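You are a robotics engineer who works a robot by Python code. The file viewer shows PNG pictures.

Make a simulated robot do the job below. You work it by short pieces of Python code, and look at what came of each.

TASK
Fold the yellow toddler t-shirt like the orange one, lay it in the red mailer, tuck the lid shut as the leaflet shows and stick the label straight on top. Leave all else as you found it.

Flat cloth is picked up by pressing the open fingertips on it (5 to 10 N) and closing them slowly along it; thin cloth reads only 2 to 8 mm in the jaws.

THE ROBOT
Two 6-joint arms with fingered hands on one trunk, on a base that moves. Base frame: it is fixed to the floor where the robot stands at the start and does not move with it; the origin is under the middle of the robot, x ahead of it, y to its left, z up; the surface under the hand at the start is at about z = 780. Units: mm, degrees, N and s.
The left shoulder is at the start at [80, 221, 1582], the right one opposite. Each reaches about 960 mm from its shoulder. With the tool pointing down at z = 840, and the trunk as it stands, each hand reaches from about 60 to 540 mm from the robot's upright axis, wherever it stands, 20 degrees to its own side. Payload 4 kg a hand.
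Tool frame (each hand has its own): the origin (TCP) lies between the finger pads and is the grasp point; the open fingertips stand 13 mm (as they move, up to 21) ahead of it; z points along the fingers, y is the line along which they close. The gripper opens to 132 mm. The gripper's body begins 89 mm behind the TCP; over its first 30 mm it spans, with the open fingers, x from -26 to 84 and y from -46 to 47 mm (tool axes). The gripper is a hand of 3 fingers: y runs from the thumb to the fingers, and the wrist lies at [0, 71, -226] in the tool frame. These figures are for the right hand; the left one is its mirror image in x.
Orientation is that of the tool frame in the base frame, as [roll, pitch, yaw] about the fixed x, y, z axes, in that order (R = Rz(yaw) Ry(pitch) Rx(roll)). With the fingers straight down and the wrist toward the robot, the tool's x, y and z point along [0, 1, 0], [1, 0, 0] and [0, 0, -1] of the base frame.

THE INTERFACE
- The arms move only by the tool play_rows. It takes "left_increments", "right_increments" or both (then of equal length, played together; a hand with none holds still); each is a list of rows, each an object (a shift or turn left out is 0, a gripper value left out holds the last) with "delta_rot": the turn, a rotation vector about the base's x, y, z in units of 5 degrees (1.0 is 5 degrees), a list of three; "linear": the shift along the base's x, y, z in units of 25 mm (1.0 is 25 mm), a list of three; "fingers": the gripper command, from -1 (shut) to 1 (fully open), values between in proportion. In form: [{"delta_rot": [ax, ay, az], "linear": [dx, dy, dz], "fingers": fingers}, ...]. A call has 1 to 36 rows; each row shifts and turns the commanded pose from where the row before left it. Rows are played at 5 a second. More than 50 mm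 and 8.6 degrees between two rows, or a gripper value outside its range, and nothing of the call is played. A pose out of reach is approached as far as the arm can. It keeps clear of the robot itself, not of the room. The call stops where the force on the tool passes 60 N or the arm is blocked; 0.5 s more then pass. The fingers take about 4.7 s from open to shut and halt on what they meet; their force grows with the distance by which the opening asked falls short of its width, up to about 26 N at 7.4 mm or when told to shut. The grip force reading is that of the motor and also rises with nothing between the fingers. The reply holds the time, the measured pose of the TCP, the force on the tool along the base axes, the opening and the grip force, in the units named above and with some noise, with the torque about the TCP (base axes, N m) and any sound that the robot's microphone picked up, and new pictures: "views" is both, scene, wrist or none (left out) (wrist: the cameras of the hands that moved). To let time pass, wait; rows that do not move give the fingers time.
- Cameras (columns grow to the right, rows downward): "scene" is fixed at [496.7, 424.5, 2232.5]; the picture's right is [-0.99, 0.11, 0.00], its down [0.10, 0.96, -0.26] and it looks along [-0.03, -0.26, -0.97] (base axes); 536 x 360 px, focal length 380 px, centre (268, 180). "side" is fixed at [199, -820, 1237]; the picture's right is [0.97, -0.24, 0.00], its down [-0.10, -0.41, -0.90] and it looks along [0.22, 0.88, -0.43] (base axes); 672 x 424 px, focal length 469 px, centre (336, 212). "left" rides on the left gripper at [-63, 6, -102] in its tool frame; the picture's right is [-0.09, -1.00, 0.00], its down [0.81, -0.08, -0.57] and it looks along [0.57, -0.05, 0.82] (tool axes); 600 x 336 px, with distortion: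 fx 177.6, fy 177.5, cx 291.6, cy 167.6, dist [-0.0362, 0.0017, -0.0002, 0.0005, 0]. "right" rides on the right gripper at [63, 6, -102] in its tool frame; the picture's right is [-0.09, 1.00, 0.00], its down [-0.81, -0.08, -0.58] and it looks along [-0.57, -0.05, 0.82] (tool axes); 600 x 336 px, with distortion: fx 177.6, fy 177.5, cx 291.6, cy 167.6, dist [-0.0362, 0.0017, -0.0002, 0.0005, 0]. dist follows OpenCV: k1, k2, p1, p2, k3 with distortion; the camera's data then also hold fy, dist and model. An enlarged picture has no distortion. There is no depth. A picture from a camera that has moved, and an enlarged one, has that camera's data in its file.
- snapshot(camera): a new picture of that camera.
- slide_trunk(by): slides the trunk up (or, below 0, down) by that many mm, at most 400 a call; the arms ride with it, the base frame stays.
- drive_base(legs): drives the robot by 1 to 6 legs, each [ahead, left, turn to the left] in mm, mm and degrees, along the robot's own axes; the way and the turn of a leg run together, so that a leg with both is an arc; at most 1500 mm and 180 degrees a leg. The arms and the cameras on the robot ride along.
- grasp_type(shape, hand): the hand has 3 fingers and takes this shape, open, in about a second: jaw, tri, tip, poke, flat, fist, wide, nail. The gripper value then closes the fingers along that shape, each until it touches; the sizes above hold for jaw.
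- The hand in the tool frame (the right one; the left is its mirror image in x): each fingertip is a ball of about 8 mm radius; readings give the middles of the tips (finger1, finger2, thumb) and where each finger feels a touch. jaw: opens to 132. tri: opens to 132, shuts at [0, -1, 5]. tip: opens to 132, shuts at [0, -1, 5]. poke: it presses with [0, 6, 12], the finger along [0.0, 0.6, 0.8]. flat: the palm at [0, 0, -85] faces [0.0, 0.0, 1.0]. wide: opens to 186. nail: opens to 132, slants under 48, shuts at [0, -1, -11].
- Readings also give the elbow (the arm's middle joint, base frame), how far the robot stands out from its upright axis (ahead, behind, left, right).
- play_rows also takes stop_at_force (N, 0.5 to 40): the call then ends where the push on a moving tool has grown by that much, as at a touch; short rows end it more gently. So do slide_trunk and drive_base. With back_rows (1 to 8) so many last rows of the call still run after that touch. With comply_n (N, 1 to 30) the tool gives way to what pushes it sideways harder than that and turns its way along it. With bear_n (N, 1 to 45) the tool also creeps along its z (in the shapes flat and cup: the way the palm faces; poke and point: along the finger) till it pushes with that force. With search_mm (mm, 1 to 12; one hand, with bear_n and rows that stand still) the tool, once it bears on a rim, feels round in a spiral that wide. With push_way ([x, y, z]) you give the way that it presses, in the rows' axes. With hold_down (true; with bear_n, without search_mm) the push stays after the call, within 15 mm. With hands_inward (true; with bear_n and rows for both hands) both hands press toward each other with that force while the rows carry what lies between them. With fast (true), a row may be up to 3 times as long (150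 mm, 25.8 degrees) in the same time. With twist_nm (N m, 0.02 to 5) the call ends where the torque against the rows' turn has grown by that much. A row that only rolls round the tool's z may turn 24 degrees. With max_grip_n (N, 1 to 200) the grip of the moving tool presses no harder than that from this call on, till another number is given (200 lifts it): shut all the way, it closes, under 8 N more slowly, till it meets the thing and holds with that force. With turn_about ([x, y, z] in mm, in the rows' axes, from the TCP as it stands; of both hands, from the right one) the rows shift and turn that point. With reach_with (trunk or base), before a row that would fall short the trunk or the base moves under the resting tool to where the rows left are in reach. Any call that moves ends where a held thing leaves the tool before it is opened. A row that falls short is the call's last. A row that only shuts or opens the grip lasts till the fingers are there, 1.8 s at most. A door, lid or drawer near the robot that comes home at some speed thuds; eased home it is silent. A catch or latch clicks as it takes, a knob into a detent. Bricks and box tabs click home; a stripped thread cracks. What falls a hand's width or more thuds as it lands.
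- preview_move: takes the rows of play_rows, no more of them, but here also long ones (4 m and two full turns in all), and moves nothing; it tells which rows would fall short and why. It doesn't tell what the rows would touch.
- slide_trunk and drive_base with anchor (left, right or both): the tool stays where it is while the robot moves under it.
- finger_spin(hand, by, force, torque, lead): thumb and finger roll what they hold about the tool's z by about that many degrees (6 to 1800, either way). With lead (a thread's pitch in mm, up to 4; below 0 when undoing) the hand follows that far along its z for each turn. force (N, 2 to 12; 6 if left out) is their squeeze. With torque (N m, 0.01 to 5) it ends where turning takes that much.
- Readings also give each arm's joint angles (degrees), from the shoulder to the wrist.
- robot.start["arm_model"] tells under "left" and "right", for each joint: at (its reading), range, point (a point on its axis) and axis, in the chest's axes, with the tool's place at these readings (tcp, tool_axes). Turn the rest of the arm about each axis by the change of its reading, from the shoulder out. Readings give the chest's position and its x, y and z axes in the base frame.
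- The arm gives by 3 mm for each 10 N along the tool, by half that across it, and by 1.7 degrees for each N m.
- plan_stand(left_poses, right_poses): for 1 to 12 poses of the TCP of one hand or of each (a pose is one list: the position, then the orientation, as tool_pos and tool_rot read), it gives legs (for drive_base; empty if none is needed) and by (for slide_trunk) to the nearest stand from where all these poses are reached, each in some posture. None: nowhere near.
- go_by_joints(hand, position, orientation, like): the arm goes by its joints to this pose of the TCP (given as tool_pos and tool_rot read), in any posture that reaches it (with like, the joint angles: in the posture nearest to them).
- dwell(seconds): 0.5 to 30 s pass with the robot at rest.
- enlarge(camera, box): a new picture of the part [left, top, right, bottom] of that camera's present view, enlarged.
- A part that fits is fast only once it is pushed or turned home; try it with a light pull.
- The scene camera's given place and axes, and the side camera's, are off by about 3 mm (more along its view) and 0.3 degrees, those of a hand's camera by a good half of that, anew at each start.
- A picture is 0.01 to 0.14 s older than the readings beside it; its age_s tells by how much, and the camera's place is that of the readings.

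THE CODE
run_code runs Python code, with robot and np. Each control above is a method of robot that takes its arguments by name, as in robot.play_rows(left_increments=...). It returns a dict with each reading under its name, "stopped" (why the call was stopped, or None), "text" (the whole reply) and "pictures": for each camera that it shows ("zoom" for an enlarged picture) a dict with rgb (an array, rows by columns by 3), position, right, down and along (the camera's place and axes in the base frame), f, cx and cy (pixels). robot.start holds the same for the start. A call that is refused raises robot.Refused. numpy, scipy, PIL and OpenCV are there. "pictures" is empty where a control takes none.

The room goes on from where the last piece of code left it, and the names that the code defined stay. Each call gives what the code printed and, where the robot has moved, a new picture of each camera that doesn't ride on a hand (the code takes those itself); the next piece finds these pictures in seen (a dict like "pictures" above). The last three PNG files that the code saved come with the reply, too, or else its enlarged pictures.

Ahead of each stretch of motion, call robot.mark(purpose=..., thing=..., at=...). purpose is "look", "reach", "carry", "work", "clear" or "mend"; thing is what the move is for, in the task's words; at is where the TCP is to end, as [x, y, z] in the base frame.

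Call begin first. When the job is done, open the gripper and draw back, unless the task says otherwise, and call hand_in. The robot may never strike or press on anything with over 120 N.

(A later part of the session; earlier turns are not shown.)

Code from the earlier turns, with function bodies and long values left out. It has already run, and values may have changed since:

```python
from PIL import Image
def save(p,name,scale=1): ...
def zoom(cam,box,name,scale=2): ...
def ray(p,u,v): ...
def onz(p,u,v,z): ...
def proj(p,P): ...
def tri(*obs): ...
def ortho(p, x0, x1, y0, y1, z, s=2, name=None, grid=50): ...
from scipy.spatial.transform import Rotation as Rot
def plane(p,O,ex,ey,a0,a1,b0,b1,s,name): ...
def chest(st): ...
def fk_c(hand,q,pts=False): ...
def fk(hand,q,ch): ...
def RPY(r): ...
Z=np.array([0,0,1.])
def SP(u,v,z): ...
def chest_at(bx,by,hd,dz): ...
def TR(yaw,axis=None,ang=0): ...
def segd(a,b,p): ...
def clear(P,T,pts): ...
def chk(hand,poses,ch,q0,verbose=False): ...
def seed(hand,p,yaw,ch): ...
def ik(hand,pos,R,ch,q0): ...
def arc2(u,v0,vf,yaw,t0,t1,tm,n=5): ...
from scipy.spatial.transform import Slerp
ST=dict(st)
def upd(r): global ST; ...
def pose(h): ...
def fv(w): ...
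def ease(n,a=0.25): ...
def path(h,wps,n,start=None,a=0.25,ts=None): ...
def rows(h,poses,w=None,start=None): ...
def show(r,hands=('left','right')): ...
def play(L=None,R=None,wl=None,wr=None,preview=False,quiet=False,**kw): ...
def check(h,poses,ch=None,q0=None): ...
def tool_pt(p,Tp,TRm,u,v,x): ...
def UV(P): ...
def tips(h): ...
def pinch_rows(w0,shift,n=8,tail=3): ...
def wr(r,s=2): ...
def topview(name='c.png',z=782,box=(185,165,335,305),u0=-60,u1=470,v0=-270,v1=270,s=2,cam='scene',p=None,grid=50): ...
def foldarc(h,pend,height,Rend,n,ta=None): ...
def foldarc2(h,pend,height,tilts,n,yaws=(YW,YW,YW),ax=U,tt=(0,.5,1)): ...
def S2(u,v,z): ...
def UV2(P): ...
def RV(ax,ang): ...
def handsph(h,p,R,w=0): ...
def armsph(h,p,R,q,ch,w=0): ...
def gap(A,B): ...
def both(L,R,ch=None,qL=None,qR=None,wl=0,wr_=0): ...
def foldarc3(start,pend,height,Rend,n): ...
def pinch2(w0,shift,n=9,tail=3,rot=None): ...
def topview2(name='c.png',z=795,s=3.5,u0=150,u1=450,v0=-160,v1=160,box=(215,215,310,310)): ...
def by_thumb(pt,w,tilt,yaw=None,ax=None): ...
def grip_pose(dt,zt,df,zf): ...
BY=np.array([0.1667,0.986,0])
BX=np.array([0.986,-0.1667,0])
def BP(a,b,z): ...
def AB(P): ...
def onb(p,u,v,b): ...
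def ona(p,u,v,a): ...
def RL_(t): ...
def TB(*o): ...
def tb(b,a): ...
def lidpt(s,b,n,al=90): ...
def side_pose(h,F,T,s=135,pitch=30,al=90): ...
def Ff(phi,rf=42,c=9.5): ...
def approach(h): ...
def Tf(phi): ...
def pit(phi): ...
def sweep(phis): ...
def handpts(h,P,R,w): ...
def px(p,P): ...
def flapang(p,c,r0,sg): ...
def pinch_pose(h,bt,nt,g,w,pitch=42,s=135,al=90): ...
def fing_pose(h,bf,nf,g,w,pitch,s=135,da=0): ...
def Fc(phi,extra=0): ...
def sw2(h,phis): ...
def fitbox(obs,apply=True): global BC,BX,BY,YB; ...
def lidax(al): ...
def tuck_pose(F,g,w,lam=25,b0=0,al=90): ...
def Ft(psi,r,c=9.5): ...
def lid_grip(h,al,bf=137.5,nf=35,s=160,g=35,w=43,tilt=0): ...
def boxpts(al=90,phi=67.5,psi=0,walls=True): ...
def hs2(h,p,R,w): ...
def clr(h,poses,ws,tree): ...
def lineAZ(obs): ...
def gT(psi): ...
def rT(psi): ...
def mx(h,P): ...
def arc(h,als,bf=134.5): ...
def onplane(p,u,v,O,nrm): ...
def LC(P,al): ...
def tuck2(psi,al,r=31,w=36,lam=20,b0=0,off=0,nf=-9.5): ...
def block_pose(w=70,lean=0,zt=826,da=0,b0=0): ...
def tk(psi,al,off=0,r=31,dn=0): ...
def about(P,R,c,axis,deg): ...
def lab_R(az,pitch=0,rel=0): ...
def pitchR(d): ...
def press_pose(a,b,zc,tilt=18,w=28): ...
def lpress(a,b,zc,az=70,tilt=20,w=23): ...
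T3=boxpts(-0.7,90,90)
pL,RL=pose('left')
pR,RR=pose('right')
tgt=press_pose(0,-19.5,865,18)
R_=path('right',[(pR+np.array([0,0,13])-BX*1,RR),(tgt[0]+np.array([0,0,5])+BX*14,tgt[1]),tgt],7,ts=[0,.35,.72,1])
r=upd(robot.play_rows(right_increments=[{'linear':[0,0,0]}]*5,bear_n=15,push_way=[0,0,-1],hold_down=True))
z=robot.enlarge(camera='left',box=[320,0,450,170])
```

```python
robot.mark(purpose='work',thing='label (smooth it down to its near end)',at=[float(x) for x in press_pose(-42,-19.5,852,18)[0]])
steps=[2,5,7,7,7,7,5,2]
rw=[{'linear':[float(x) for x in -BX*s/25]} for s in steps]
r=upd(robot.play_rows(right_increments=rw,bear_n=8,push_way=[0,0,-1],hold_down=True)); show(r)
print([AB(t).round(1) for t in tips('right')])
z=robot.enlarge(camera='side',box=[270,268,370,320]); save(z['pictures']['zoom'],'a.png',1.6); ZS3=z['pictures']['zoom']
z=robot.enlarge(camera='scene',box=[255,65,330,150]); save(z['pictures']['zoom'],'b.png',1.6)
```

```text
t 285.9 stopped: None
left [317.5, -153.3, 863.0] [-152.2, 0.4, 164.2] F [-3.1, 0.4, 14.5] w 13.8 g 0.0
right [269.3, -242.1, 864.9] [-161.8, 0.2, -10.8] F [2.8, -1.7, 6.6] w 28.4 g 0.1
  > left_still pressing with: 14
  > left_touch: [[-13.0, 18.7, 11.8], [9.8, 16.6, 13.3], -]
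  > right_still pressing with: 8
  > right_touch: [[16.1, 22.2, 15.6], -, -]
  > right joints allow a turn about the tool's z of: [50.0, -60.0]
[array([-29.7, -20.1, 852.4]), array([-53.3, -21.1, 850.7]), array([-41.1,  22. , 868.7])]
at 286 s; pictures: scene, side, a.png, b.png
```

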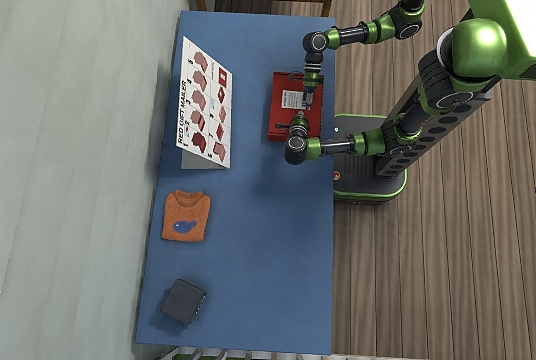

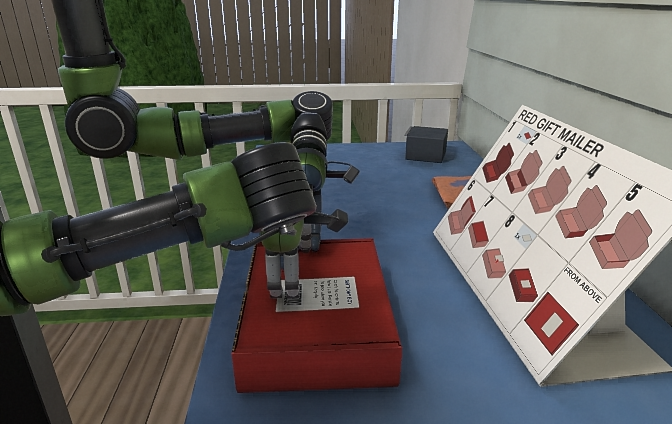

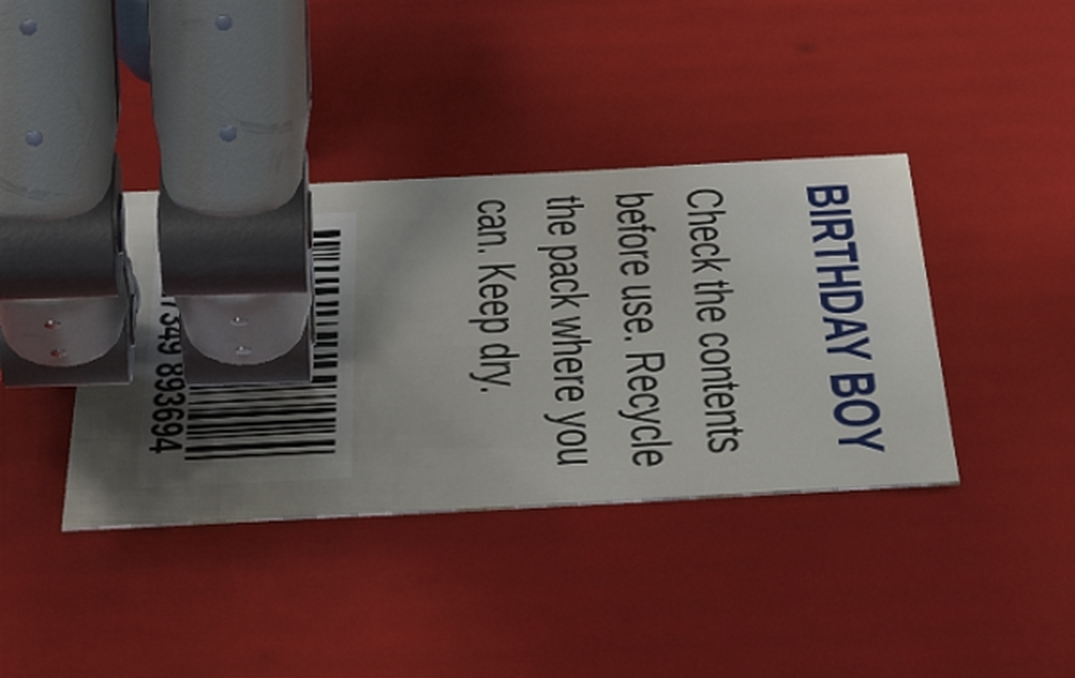

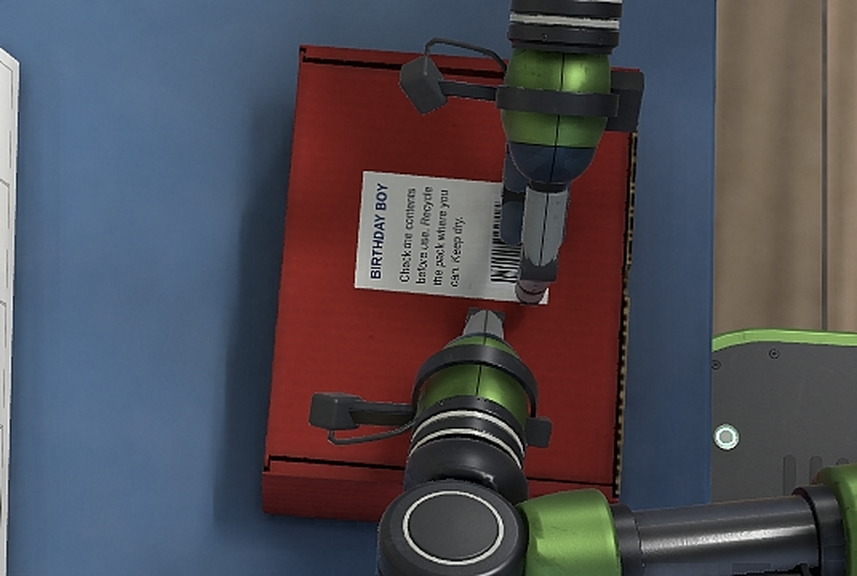

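```python
pR,RR=pose('right'); pL,RL=pose('left')
zc=np.mean([t[2] for t in tips('right')[:2]])
W=[(pR,RR)]*2
for k,(b,tl) in enumerate([(-24,14.5),(-31,9),(-38,3.5),(-41.5,0)]):
    W.append(press_pose(-41.5,b,zc+0.1*k,tl))
e=np.array([3,10,20,31,42,53,64,74,81,84.])
for s in e: W.append(press_pose(-41.5+s,-41.5,zc+0.4+s*0.022,0))
print(mx('right',W)); both([(pL,RL)]*len(W),W,wl=14,wr_=28); clr('right',W,28,T3)
r=play(R=W,preview=True)
if 'every row' in r['text']:
    robot.mark(purpose='work',thing='label (smooth its side edges down)',at=[float(x) for x in W[-1][0]])
    play(R=W,bear_n=12,push_way=[0,0,-1])
    print([AB(t).round(1) for t in tips('right')])
    z=robot.enlarge(camera='side',box=[270,268,370,320]); save(z['pictures']['zoom'],'a.png',1.6); ZS4=z['pictures']['zoom']
    z=robot.enlarge(camera='scene',box=[255,65,330,150]); save(z['pictures']['zoom'],'b.png',1.6)
```

```text
(np.float64(5.5), np.float64(11.0))
left err 0.0 lidclear 51 min [  11.   -6.    0.   99.   68. -107.   87.] max [  11.   -6.    0.   99.   68. -107.   87.] maxstep 0.0
right err 0.0 lidclear 12 min [-28. -11.   0.  99.  35. -85. 109.] max [-20.   3.   0. 111.  55. -77. 120.] maxstep 6.0
gap (26, 7, 7) 9
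right 2f+tip 2f+tip 1f+tip 1f+tip 1f+tip 1f+tip 1f+tip 1f+tip 1f+tip 1f+tip 2f+tip 2f+tip 2f+tip 2f+tip 2f+tip 2f+tip
every row is in reach
right fingertips at the last pose, as now bent (base frame): [[354.0, -300.0, 849.0], [330.0, -296.0, 850.0], [351.0, -253.0, 852.0]]
t 289.8 stopped: None
left [318.0, -152.9, 863.0] [-152.2, 0.5, 164.2] F [-1.1, 0.7, 13.6] w 13.8 g 0.1
right [345.5, -275.0, 859.9] [179.8, 0.1, -11.0] F [-4.6, -0.3, 12.0] w 28.2 g 0.1
  > left_still pressing with: 14
  > left_touch: [[-12.6, 16.7, 12.7], [10.7, 18.2, 12.8], -]
  > right_touch: [[15.9, 21.5, 13.8], -, [4.8, -24.9, 13.8]]
  > right joints allow a turn about the tool's z of: [50.0, -50.0]
[array([ 52.6, -41.7, 854.9]), array([ 27.6, -40.8, 855.6]), array([ 39.9,   3.9, 856.3])]
at 290 s; pictures: scene, side, a.png, b.png
```

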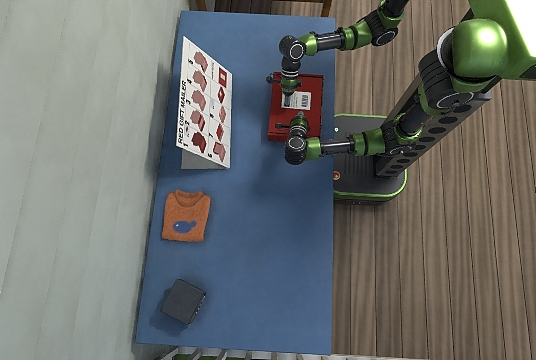

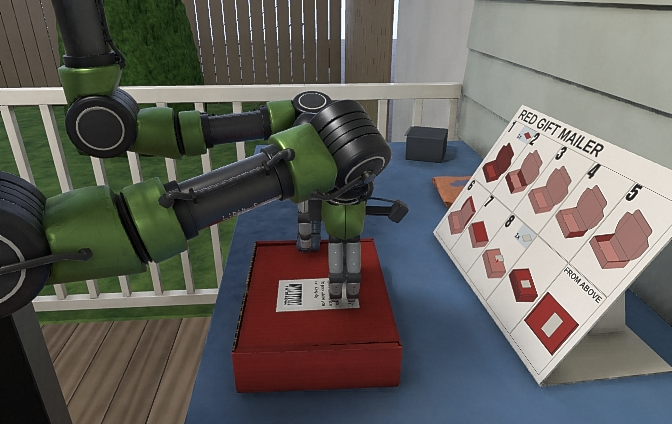

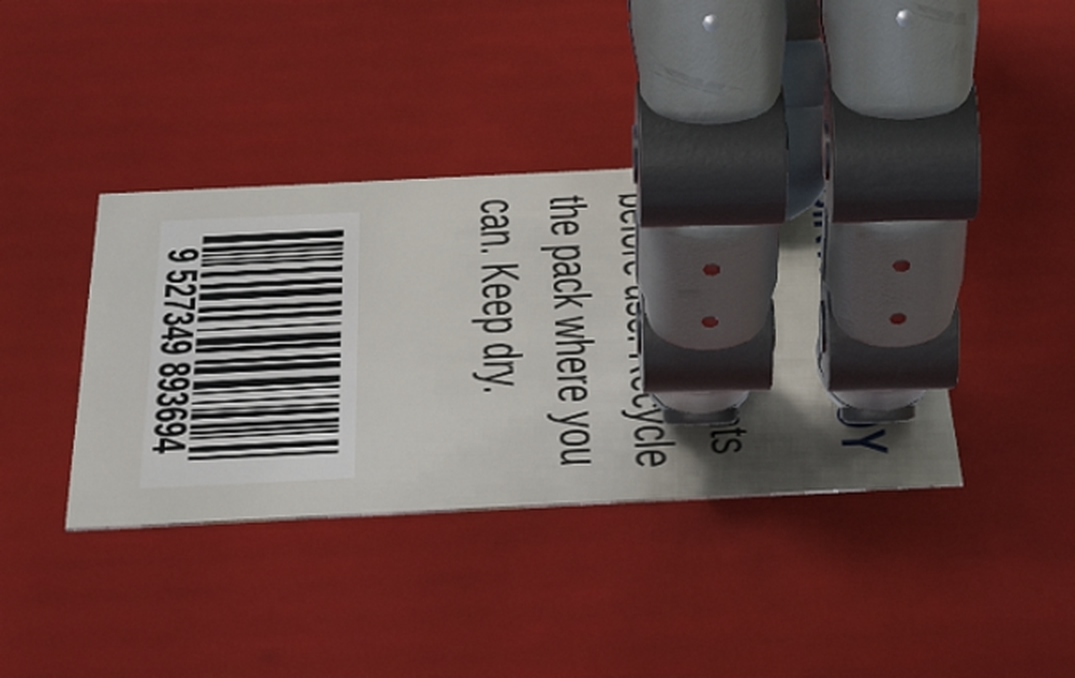

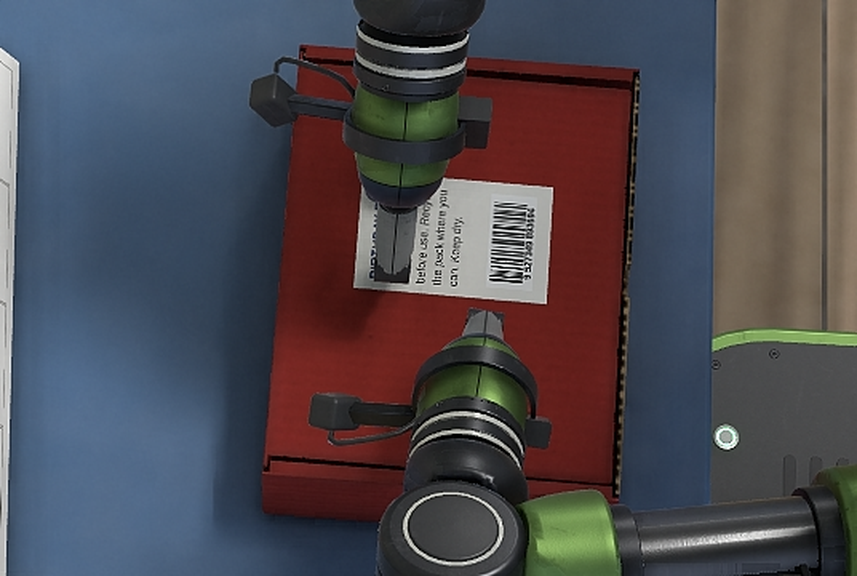

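```python
pR,RR=pose('right'); pL,RL=pose('left')
n=20
R_=path('right',[(pR+Z*35,RR),(pR+Z*110-BY*60-BX*8,RR),(pR+Z*165-BY*190-BX*25,RR)],n)
RL2=lpress(0,0,0,88,12)[1]
L_=path('left',[(pL+Z*35,RL),(pL+Z*110+BY*60+BX*8,Slerp([0,1],Rot.from_matrix([RL,RL2]))(0.5).as_matrix()),(pL+Z*160+BY*170+BX*15,RL2)],n)
print(mx('left',L_),mx('right',R_)); both(L_,R_,wl=100,wr_=100)
r=play(L=L_,R=R_,preview=True)
if 'fall short' not in r['text']:
    robot.mark(purpose='clear',thing='red mailer with its label',at=[float(x) for x in R_[-1][0]])
    play(L=L_,R=R_,wl=[None]*3+[132]*(n-3),wr=[None]*3+[132]*(n-3))
    z=robot.enlarge(camera='side',box=[215,225,425,400]); save(z['pictures']['zoom'],'a.png',1.8); ZF=z['pictures']['zoom']
    z=robot.enlarge(camera='scene',box=[255,65,330,150]); save(z['pictures']['zoom'],'b.png',2); ZT=z['pictures']['zoom']
```

```text
(np.float64(1.3), np.float64(16.8)) (np.float64(0.0), np.float64(18.7))
left err 91.8 lidclear 49 min [  11.   -6.    0.  100.   60. -115.   87.] max [  23.   -0.    0.  121.   70. -107.  105.] maxstep 3.0
right err 37.6 lidclear 14 min [ -23.   -1.    0.  100.   36. -115.  114.] max [  4.   4.   0. 129.  46. -86. 122.] maxstep 3.0
gap (35, 7, 7) 4
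left hand would fall short: row 9, 10, 11, 12, 13, 14, 15, 16, 17, 18, 19 (row 9: joint 5 at its end (1 is at the shoulder); short by 10.0 mm and 1.0 degrees; no clear posture reaches the last pose from here; it does with the base 0.0 mm ahead and 100.0 to the left and the trunk moved by 150.0; with reach_with the robot looks for a place from which the rows are in reach)
right hand would fall short: row 15, 16, 17, 18, 19 (row 15: joint 5 at its end (1 is at the shoulder); short by 8.0 mm and 0.0 degrees; the last pose is in reach with the trunk moved by 100.0 mm; with reach_with the robot looks for a place from which the rows are in reach)
left fingertips at the last pose, as now bent (base frame): [[378.0, 22.0, 1011.0], [355.0, 27.0, 1011.0], [360.0, -5.0, 1018.0]]
right fingertips at the last pose, as now bent (base frame): [[294.0, -482.0, 1015.0], [271.0, -477.0, 1015.0], [291.0, -435.0, 1017.0]]
at 290 s; pictures: scene, side
```

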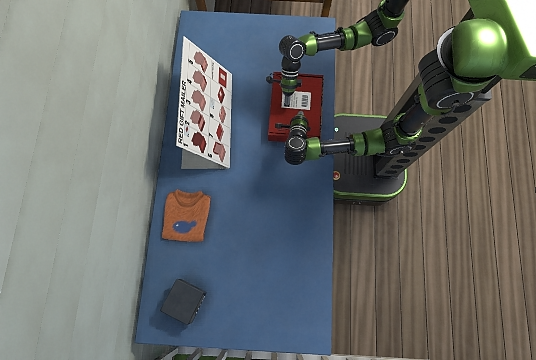

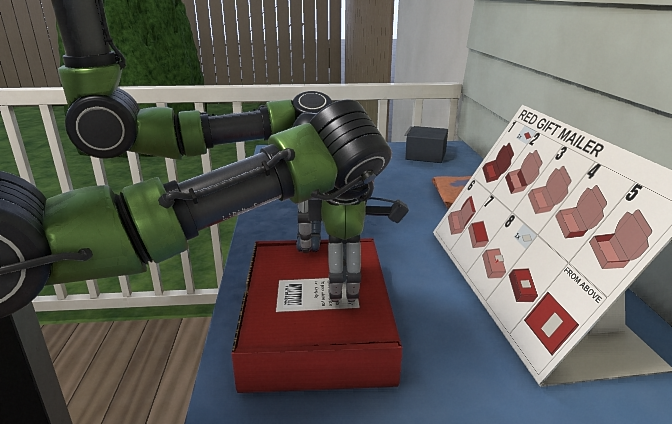

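```python
def pit(R,d): return Rot.from_rotvec(-BY*np.radians(d)).as_matrix()@R
R_=path('right',[(pR+Z*35,pit(RR,2)),(pR+Z*105-BY*60-BX*2,pit(RR,10)),(pR+Z*150-BY*190-BX*10,pit(RR,20))],n)
L_=path('left',[(pL+Z*35,pit(RL,6)),(pL+Z*105+BY*60+BX*15,pit(RL,20)),(pL+Z*145+BY*160+BX*30,pit(RL,32))],n)
print(mx('left',L_),mx('right',R_)); both(L_,R_,wl=100,wr_=100)
clr('left',L_[:8],14,T3); clr('right',R_[:8],28,T3)
r=play(L=L_,R=R_,preview=True)
if 'fall short' not in r['text']:
    robot.mark(purpose='clear',thing='red mailer with its label',at=[float(x) for x in R_[-1][0]])
    play(L=L_,R=R_,wl=[None]*4+[132]*(n-4),wr=[None]*4+[132]*(n-4))
    z=robot.enlarge(camera='side',box=[215,225,425,400]); save(z['pictures']['zoom'],'a.png',1.8); ZF=z['pictures']['zoom']
    z=robot.enlarge(camera='scene',box=[255,65,330,150]); save(z['pictures']['zoom'],'b.png',2); ZT=z['pictures']['zoom']
```

```text
(np.float64(2.2), np.float64(16.0)) (np.float64(1.4), np.float64(18.0))
left err 51.3 lidclear 53 min [  11.   -9.    0.  100.   68. -115.   69.] max [  34.   -5.    0.  119.   77. -107.   87.] maxstep 3.0
right err 0.0 lidclear 15 min [ -23.   -8.    0.  100.   34. -106.   98.] max [  7.   3.   0. 135.  44. -85. 119.] maxstep 3.0
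gap (37, 7, 7) 0
left 4f+tip 10f+tip 19f+tip 30f+tip 41f+tip 53f+tip 64f+tip 75f+tip
right 7thtip 15thtip 26thtip 39f-tip 53f-tip 67f-tip 79f-tip 91f-tip
left hand would fall short: row 12, 13, 14, 15, 16, 17, 18, 19 (row 12: joint 5 at its end (1 is at the shoulder); short by 15.0 mm and 2.0 degrees; the last pose is in reach with the trunk moved by -350.0 mm; with reach_with the robot looks for a place from which the rows are in reach)
left fingertips at the last pose, as now bent (base frame): [[395.0, 5.0, 1001.0], [375.0, 11.0, 988.0], [370.0, -17.0, 1006.0]]
right fingertips at the last pose, as now bent (base frame): [[309.0, -486.0, 1005.0], [287.0, -480.0, 997.0], [307.0, -438.0, 1002.0]]
at 290 s; pictures: scene, side
```

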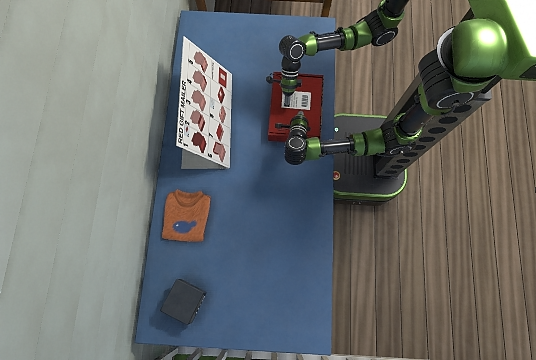

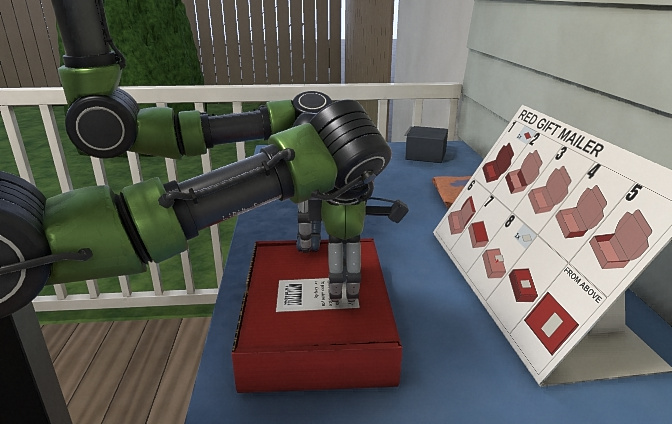

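```python
def yw(R,d): return Rot.from_rotvec(Z*np.radians(d)).as_matrix()@R
best=None
for yaw_ in (15,25,35,45):
    for p_ in (0,15,30):
        Lc=path('left',[(pL+Z*35,yw(pit(RL,p_*.12),yaw_*.15)),(pL+Z*105+BY*60+BX*5,yw(pit(RL,p_*.55),yaw_*.58)),(pL+Z*145+BY*160+BX*10,yw(pit(RL,p_),yaw_))],n)
        e,c,Q=chk('left',Lc,chest(ST),ST['left_joint angles'])
        print(yaw_,p_,e,Q.min(0).round(),Q.max(0).round())
        if e<0.5 and Q[:,5].min()>-110 and best is None: best=Lc
L_=best
print(mx('left',L_),mx('right',R_)); both(L_,R_,wl=100,wr_=100); clr('left',L_[:8],14,T3)
r=play(L=L_,R=R_,preview=True)
if 'fall short' not in r['text']:
    robot.mark(purpose='clear',thing='red mailer with its label',at=[float(x) for x in R_[-1][0]])
    play(L=L_,R=R_,wl=[None]*4+[132]*(n-4),wr=[None]*4+[132]*(n-4))
    z=robot.enlarge(camera='side',box=[215,225,425,400]); save(z['pictures']['zoom'],'a.png',1.8); ZF=z['pictures']['zoom']
    z=robot.enlarge(camera='scene',box=[255,65,330,150]); save(z['pictures']['zoom'],'b.png',2); ZT=z['pictures']['zoom']
```

```text
15 0 39.9 [  11.   -7.    0.  100.   68. -115.   87.] [  33.    0.    0.  117.   77. -107.  108.]
15 15 23.5 [  11.   -8.    0.  100.   68. -115.   87.] [  37.   -5.    0.  122.   76. -106.   95.]
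15 30 7.3 [  11.  -11.    0.  100.   68. -115.   75.] [  41.   -6.    0.  125.   77. -106.   90.]
25 0 4.2 [  11.   -8.    0.  100.   68. -115.   87.] [  37.   -1.    0.  120.   77. -106.  111.]
25 15 0.0 [  11.  -10.    0.  100.   68. -112.   87.] [  40.   -6.    0.  125.   75. -105.   97.]
25 30 0.0 [  11.  -15.    0.  100.   68. -108.   77.] [  42.   -6.    0.  129.   74. -103.   91.]
35 0 0.0 [  11.   -9.    0.  100.   68. -108.   87.] [  39.   -5.    0.  123.   74. -103.  113.]
35 15 0.0 [  11.  -13.    0.  100.   68. -106.   87.] [  40.   -6.    0.  129.   71. -102.   99.]
35 30 0.0 [  11.  -19.    0.  100.   68. -106.   80.] [ 41.  -6.   0. 133.  70. -98.  91.]
45 0 0.0 [  11.  -12.    0.  100.   68. -106.   87.] [  39.   -6.    0.  127.   70. -100.  116.]
45 15 0.0 [  11.  -17.    0.  100.   67. -106.   87.] [ 38.  -6.   0. 133.  69. -94. 101.]
45 30 0.0 [  11.  -24.    0.  100.   65. -106.   83.] [ 37.  -6.   0. 136.  69. -86.  92.]
(np.float64(2.5), np.float64(15.6)) (np.float64(1.4), np.float64(18.0))
left err 0.0 lidclear 53 min [  11.  -15.    0.  100.   68. -108.   77.] max [  42.   -6.    0.  129.   74. -103.   91.] maxstep 3.0
right err 0.0 lidclear 15 min [ -23.   -8.    0.  100.   34. -106.   98.] max [  7.   3.   0. 135.  44. -85. 119.] maxstep 3.0
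gap (34, 10, 7) 4
left 4f+tip 11f+tip 21f+tip 33f+tip 45f+tip 57f+tip 68f+tip 78f+tip
every row is in reach
left fingertips at the last pose, as now bent (base frame): [[371.0, 16.0, 1000.0], [350.0, 13.0, 988.0], [358.0, -14.0, 1006.0]]
right fingertips at the last pose, as now bent (base frame): [[309.0, -486.0, 1005.0], [287.0, -480.0, 997.0], [307.0, -438.0, 1002.0]]
t 294.9 stopped: None
left [357.0, 2.2, 1003.6] [-155.1, 29.6, -171.6] F [1.2, -0.7, 2.5] w 130.2 g 0.2
right [301.7, -460.2, 1005.4] [-179.8, -19.4, -10.7] F [0.6, 1.0, -0.2] w 131.6 g 0.1
  > left joints allow a turn about the tool's z of: [10.0, -40.0]
  > right joints allow a turn about the tool's z of: [70.0, -10.0]
at 295 s; pictures: scene, side, a.png, b.png
```

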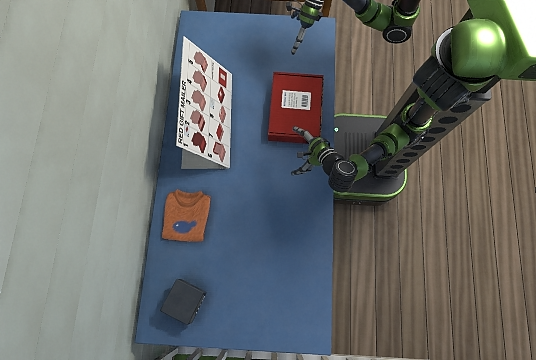

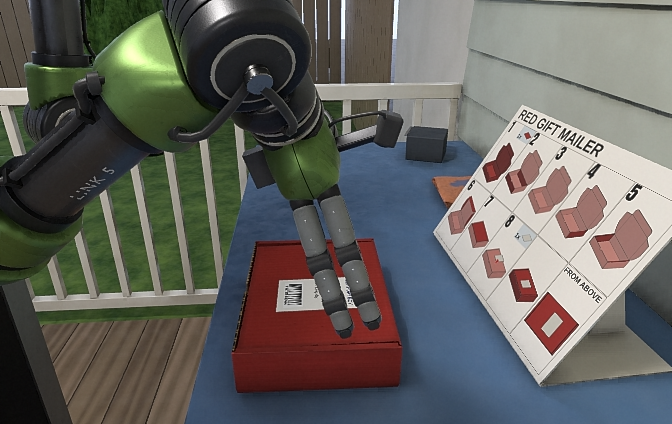

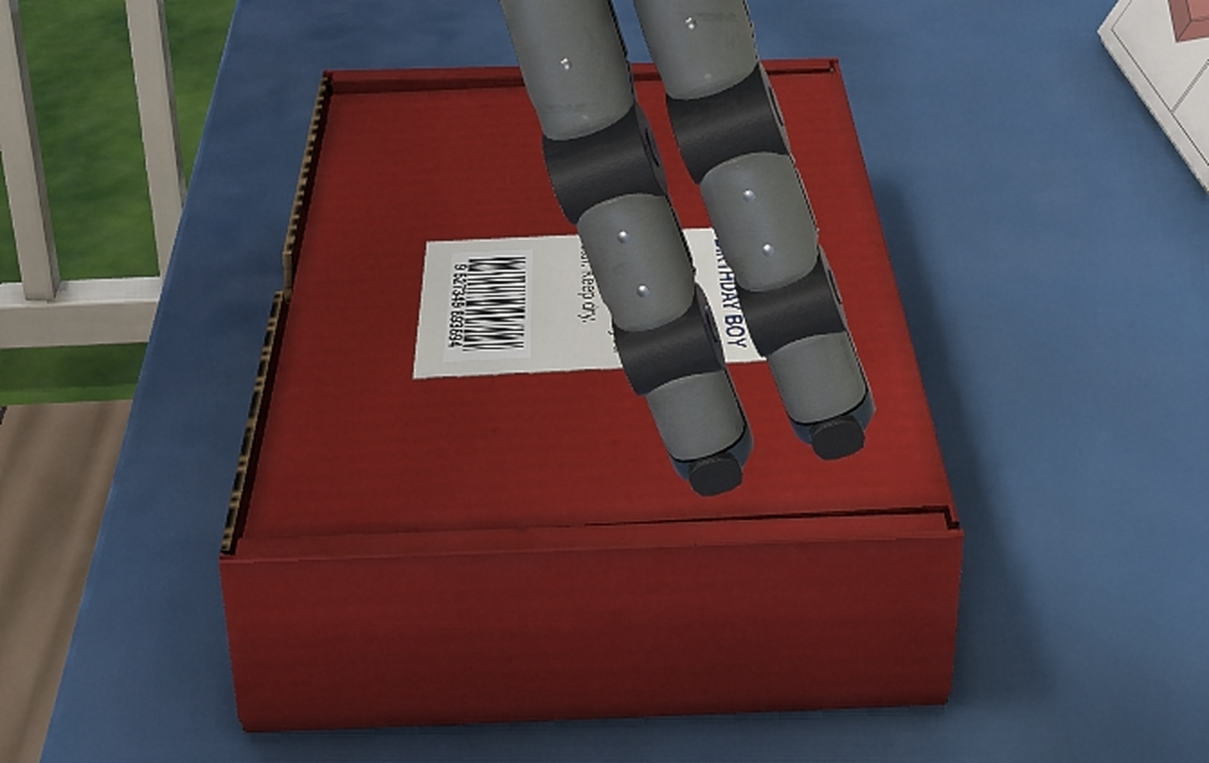

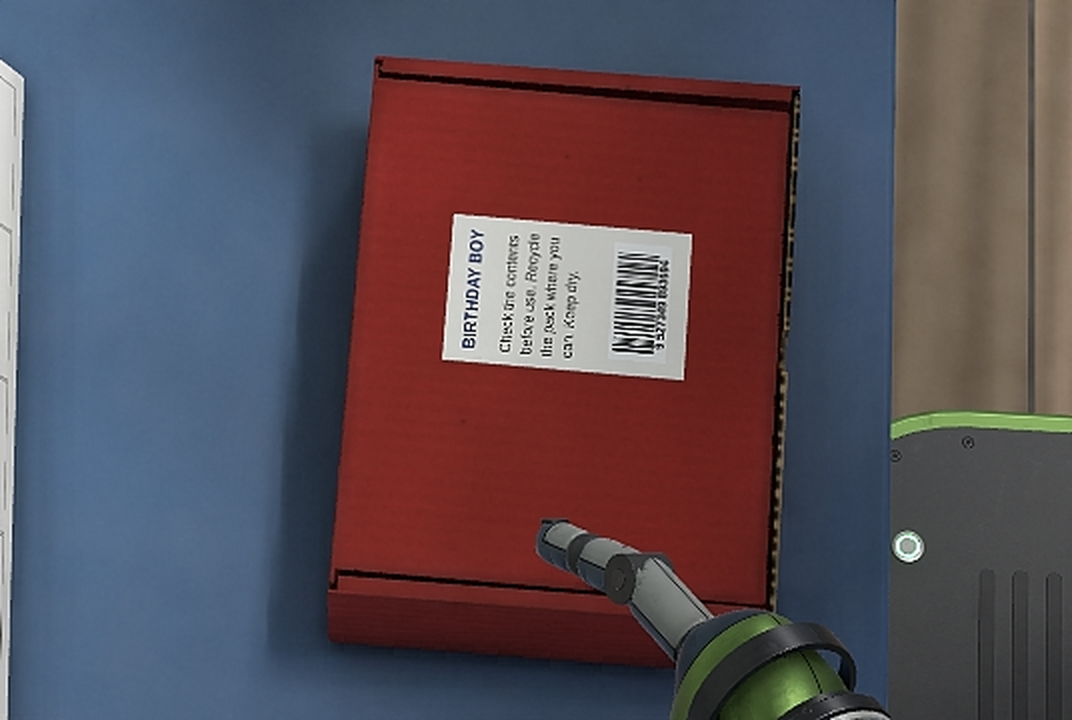

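```python
import cv2
p=ZT; im=np.asarray(p['rgb']).astype(np.uint8)
m=((im.min(2)>120)).astype(np.uint8); m=cv2.morphologyEx(m,cv2.MORPH_CLOSE,np.ones((5,5),np.uint8))
cs,_=cv2.findContours(m,cv2.RETR_EXTERNAL,cv2.CHAIN_APPROX_NONE)
c=[c for c in cs if cv2.pointPolygonTest(c,(292.,150.),False)>0][0][:,0]
def onlid(u,v):
    P=onz(p,u,v,843.); return onz(p,u,v,842.5+AB(P)[0]*0.025)
W_=np.array([onlid(u,v)[:2] for u,v in c],np.float32); rc=cv2.minAreaRect(W_); print('label',rc, AB([*rc[0],843]).round(1))
cor=[onz(p,u/2,v/2,843.) for u,v in ((375,57),(801,87),(329,590))]
print('box right edge dir',np.degrees(np.arctan2(*(cor[0]-cor[1])[1::-1])),'back edge dir',np.degrees(np.arctan2(*(cor[2]-cor[0])[1::-1]))-90, 'centre',((cor[1]+cor[2])/2).round(1))
s0=np.asarray(robot.start['pictures']['scene']['rgb']).astype(np.uint8); s1=np.asarray(robot.snapshot(camera='scene')['pictures']['scene']['rgb']).astype(np.uint8)
Image.fromarray(np.hstack([s0[:,120:360],s1[:,120:360],((s0[:,120:360].astype(int)+s1[:,120:360])//2).astype(np.uint8)])).resize((1440,720),Image.LANCZOS).save('a.png')
z=robot.enlarge(camera='side',box=[430,100,672,390]); save(z['pictures']['zoom'],'b.png',2)
z=robot.snapshot(camera='right'); save(z['pictures']['right'],'c.png',2)
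```

```text
label ((308.9228210449219, -268.8963623046875), (76.28258514404297, 114.1814193725586), 79.18325805664062) [  2.8 -19.6 843. ]
box right edge dir -10.6051174103887 back edge dir -10.696046747613096 centre [ 309.9 -249.3  843. ]
at 295 s; pictures: a.png, b.png, c.png
```

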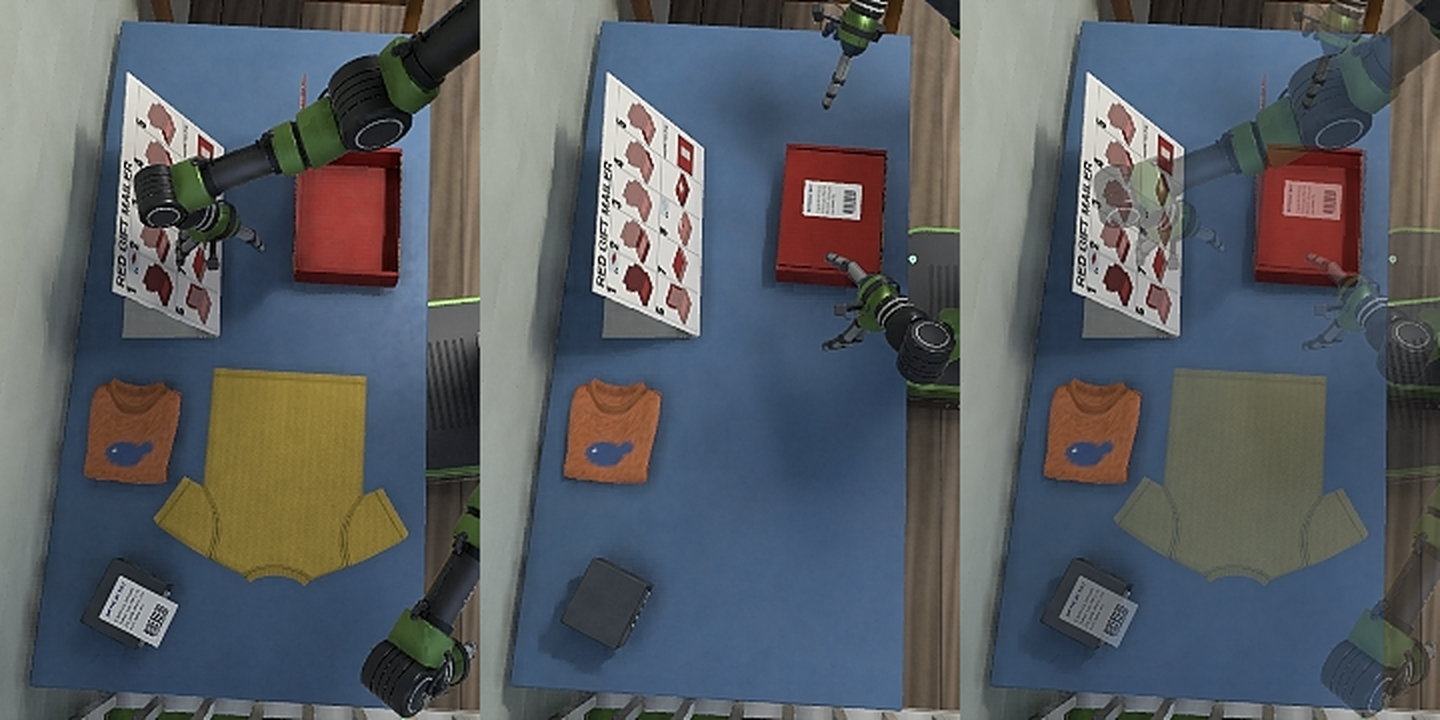

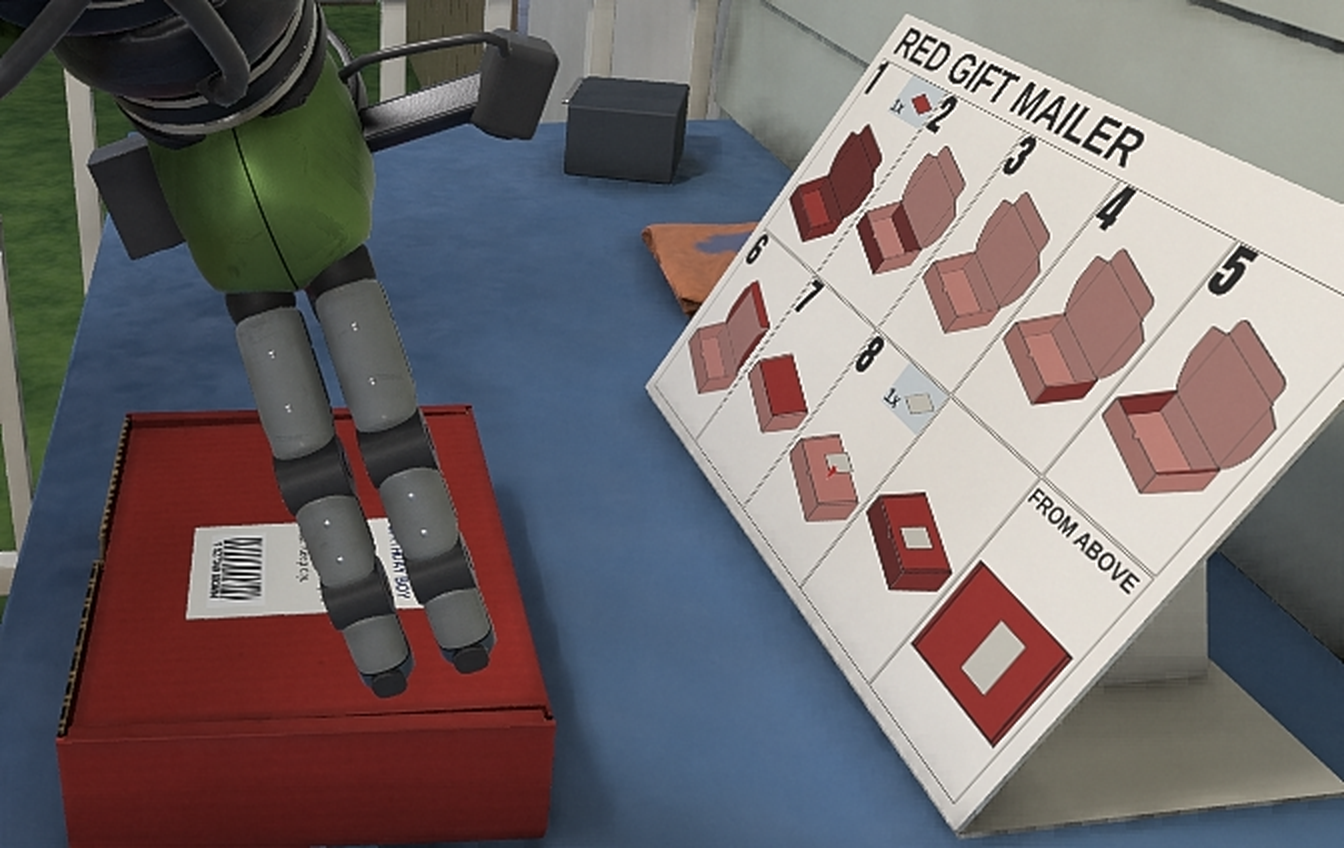

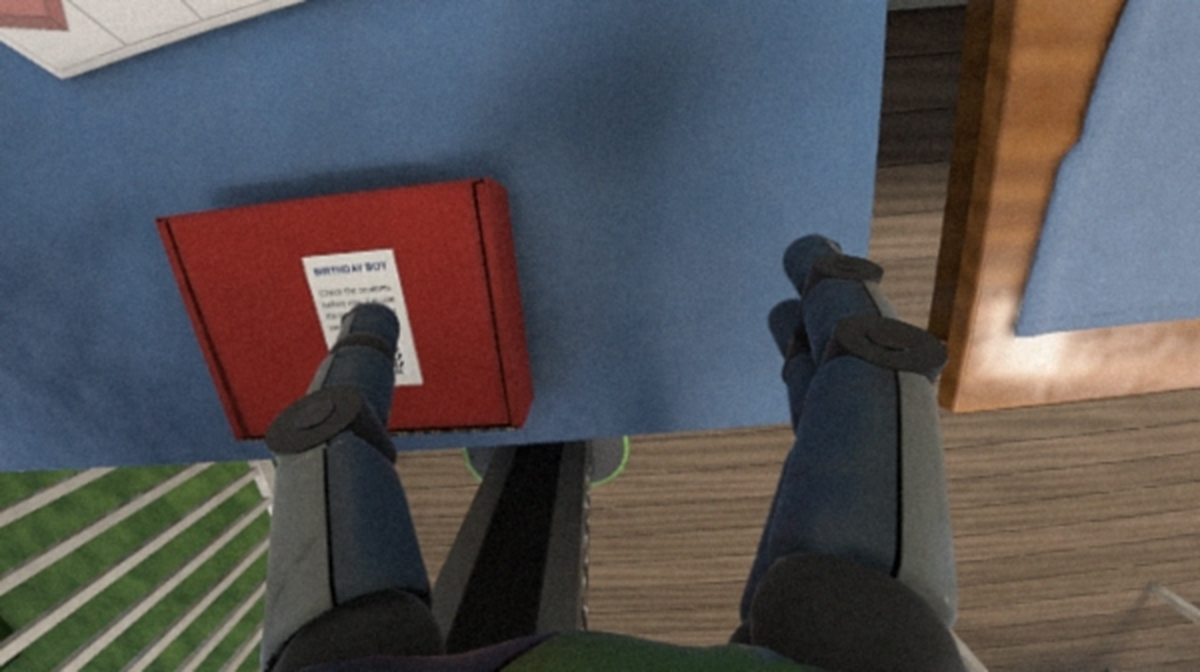

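Request:
hand_in()

```text
Handed in.
```

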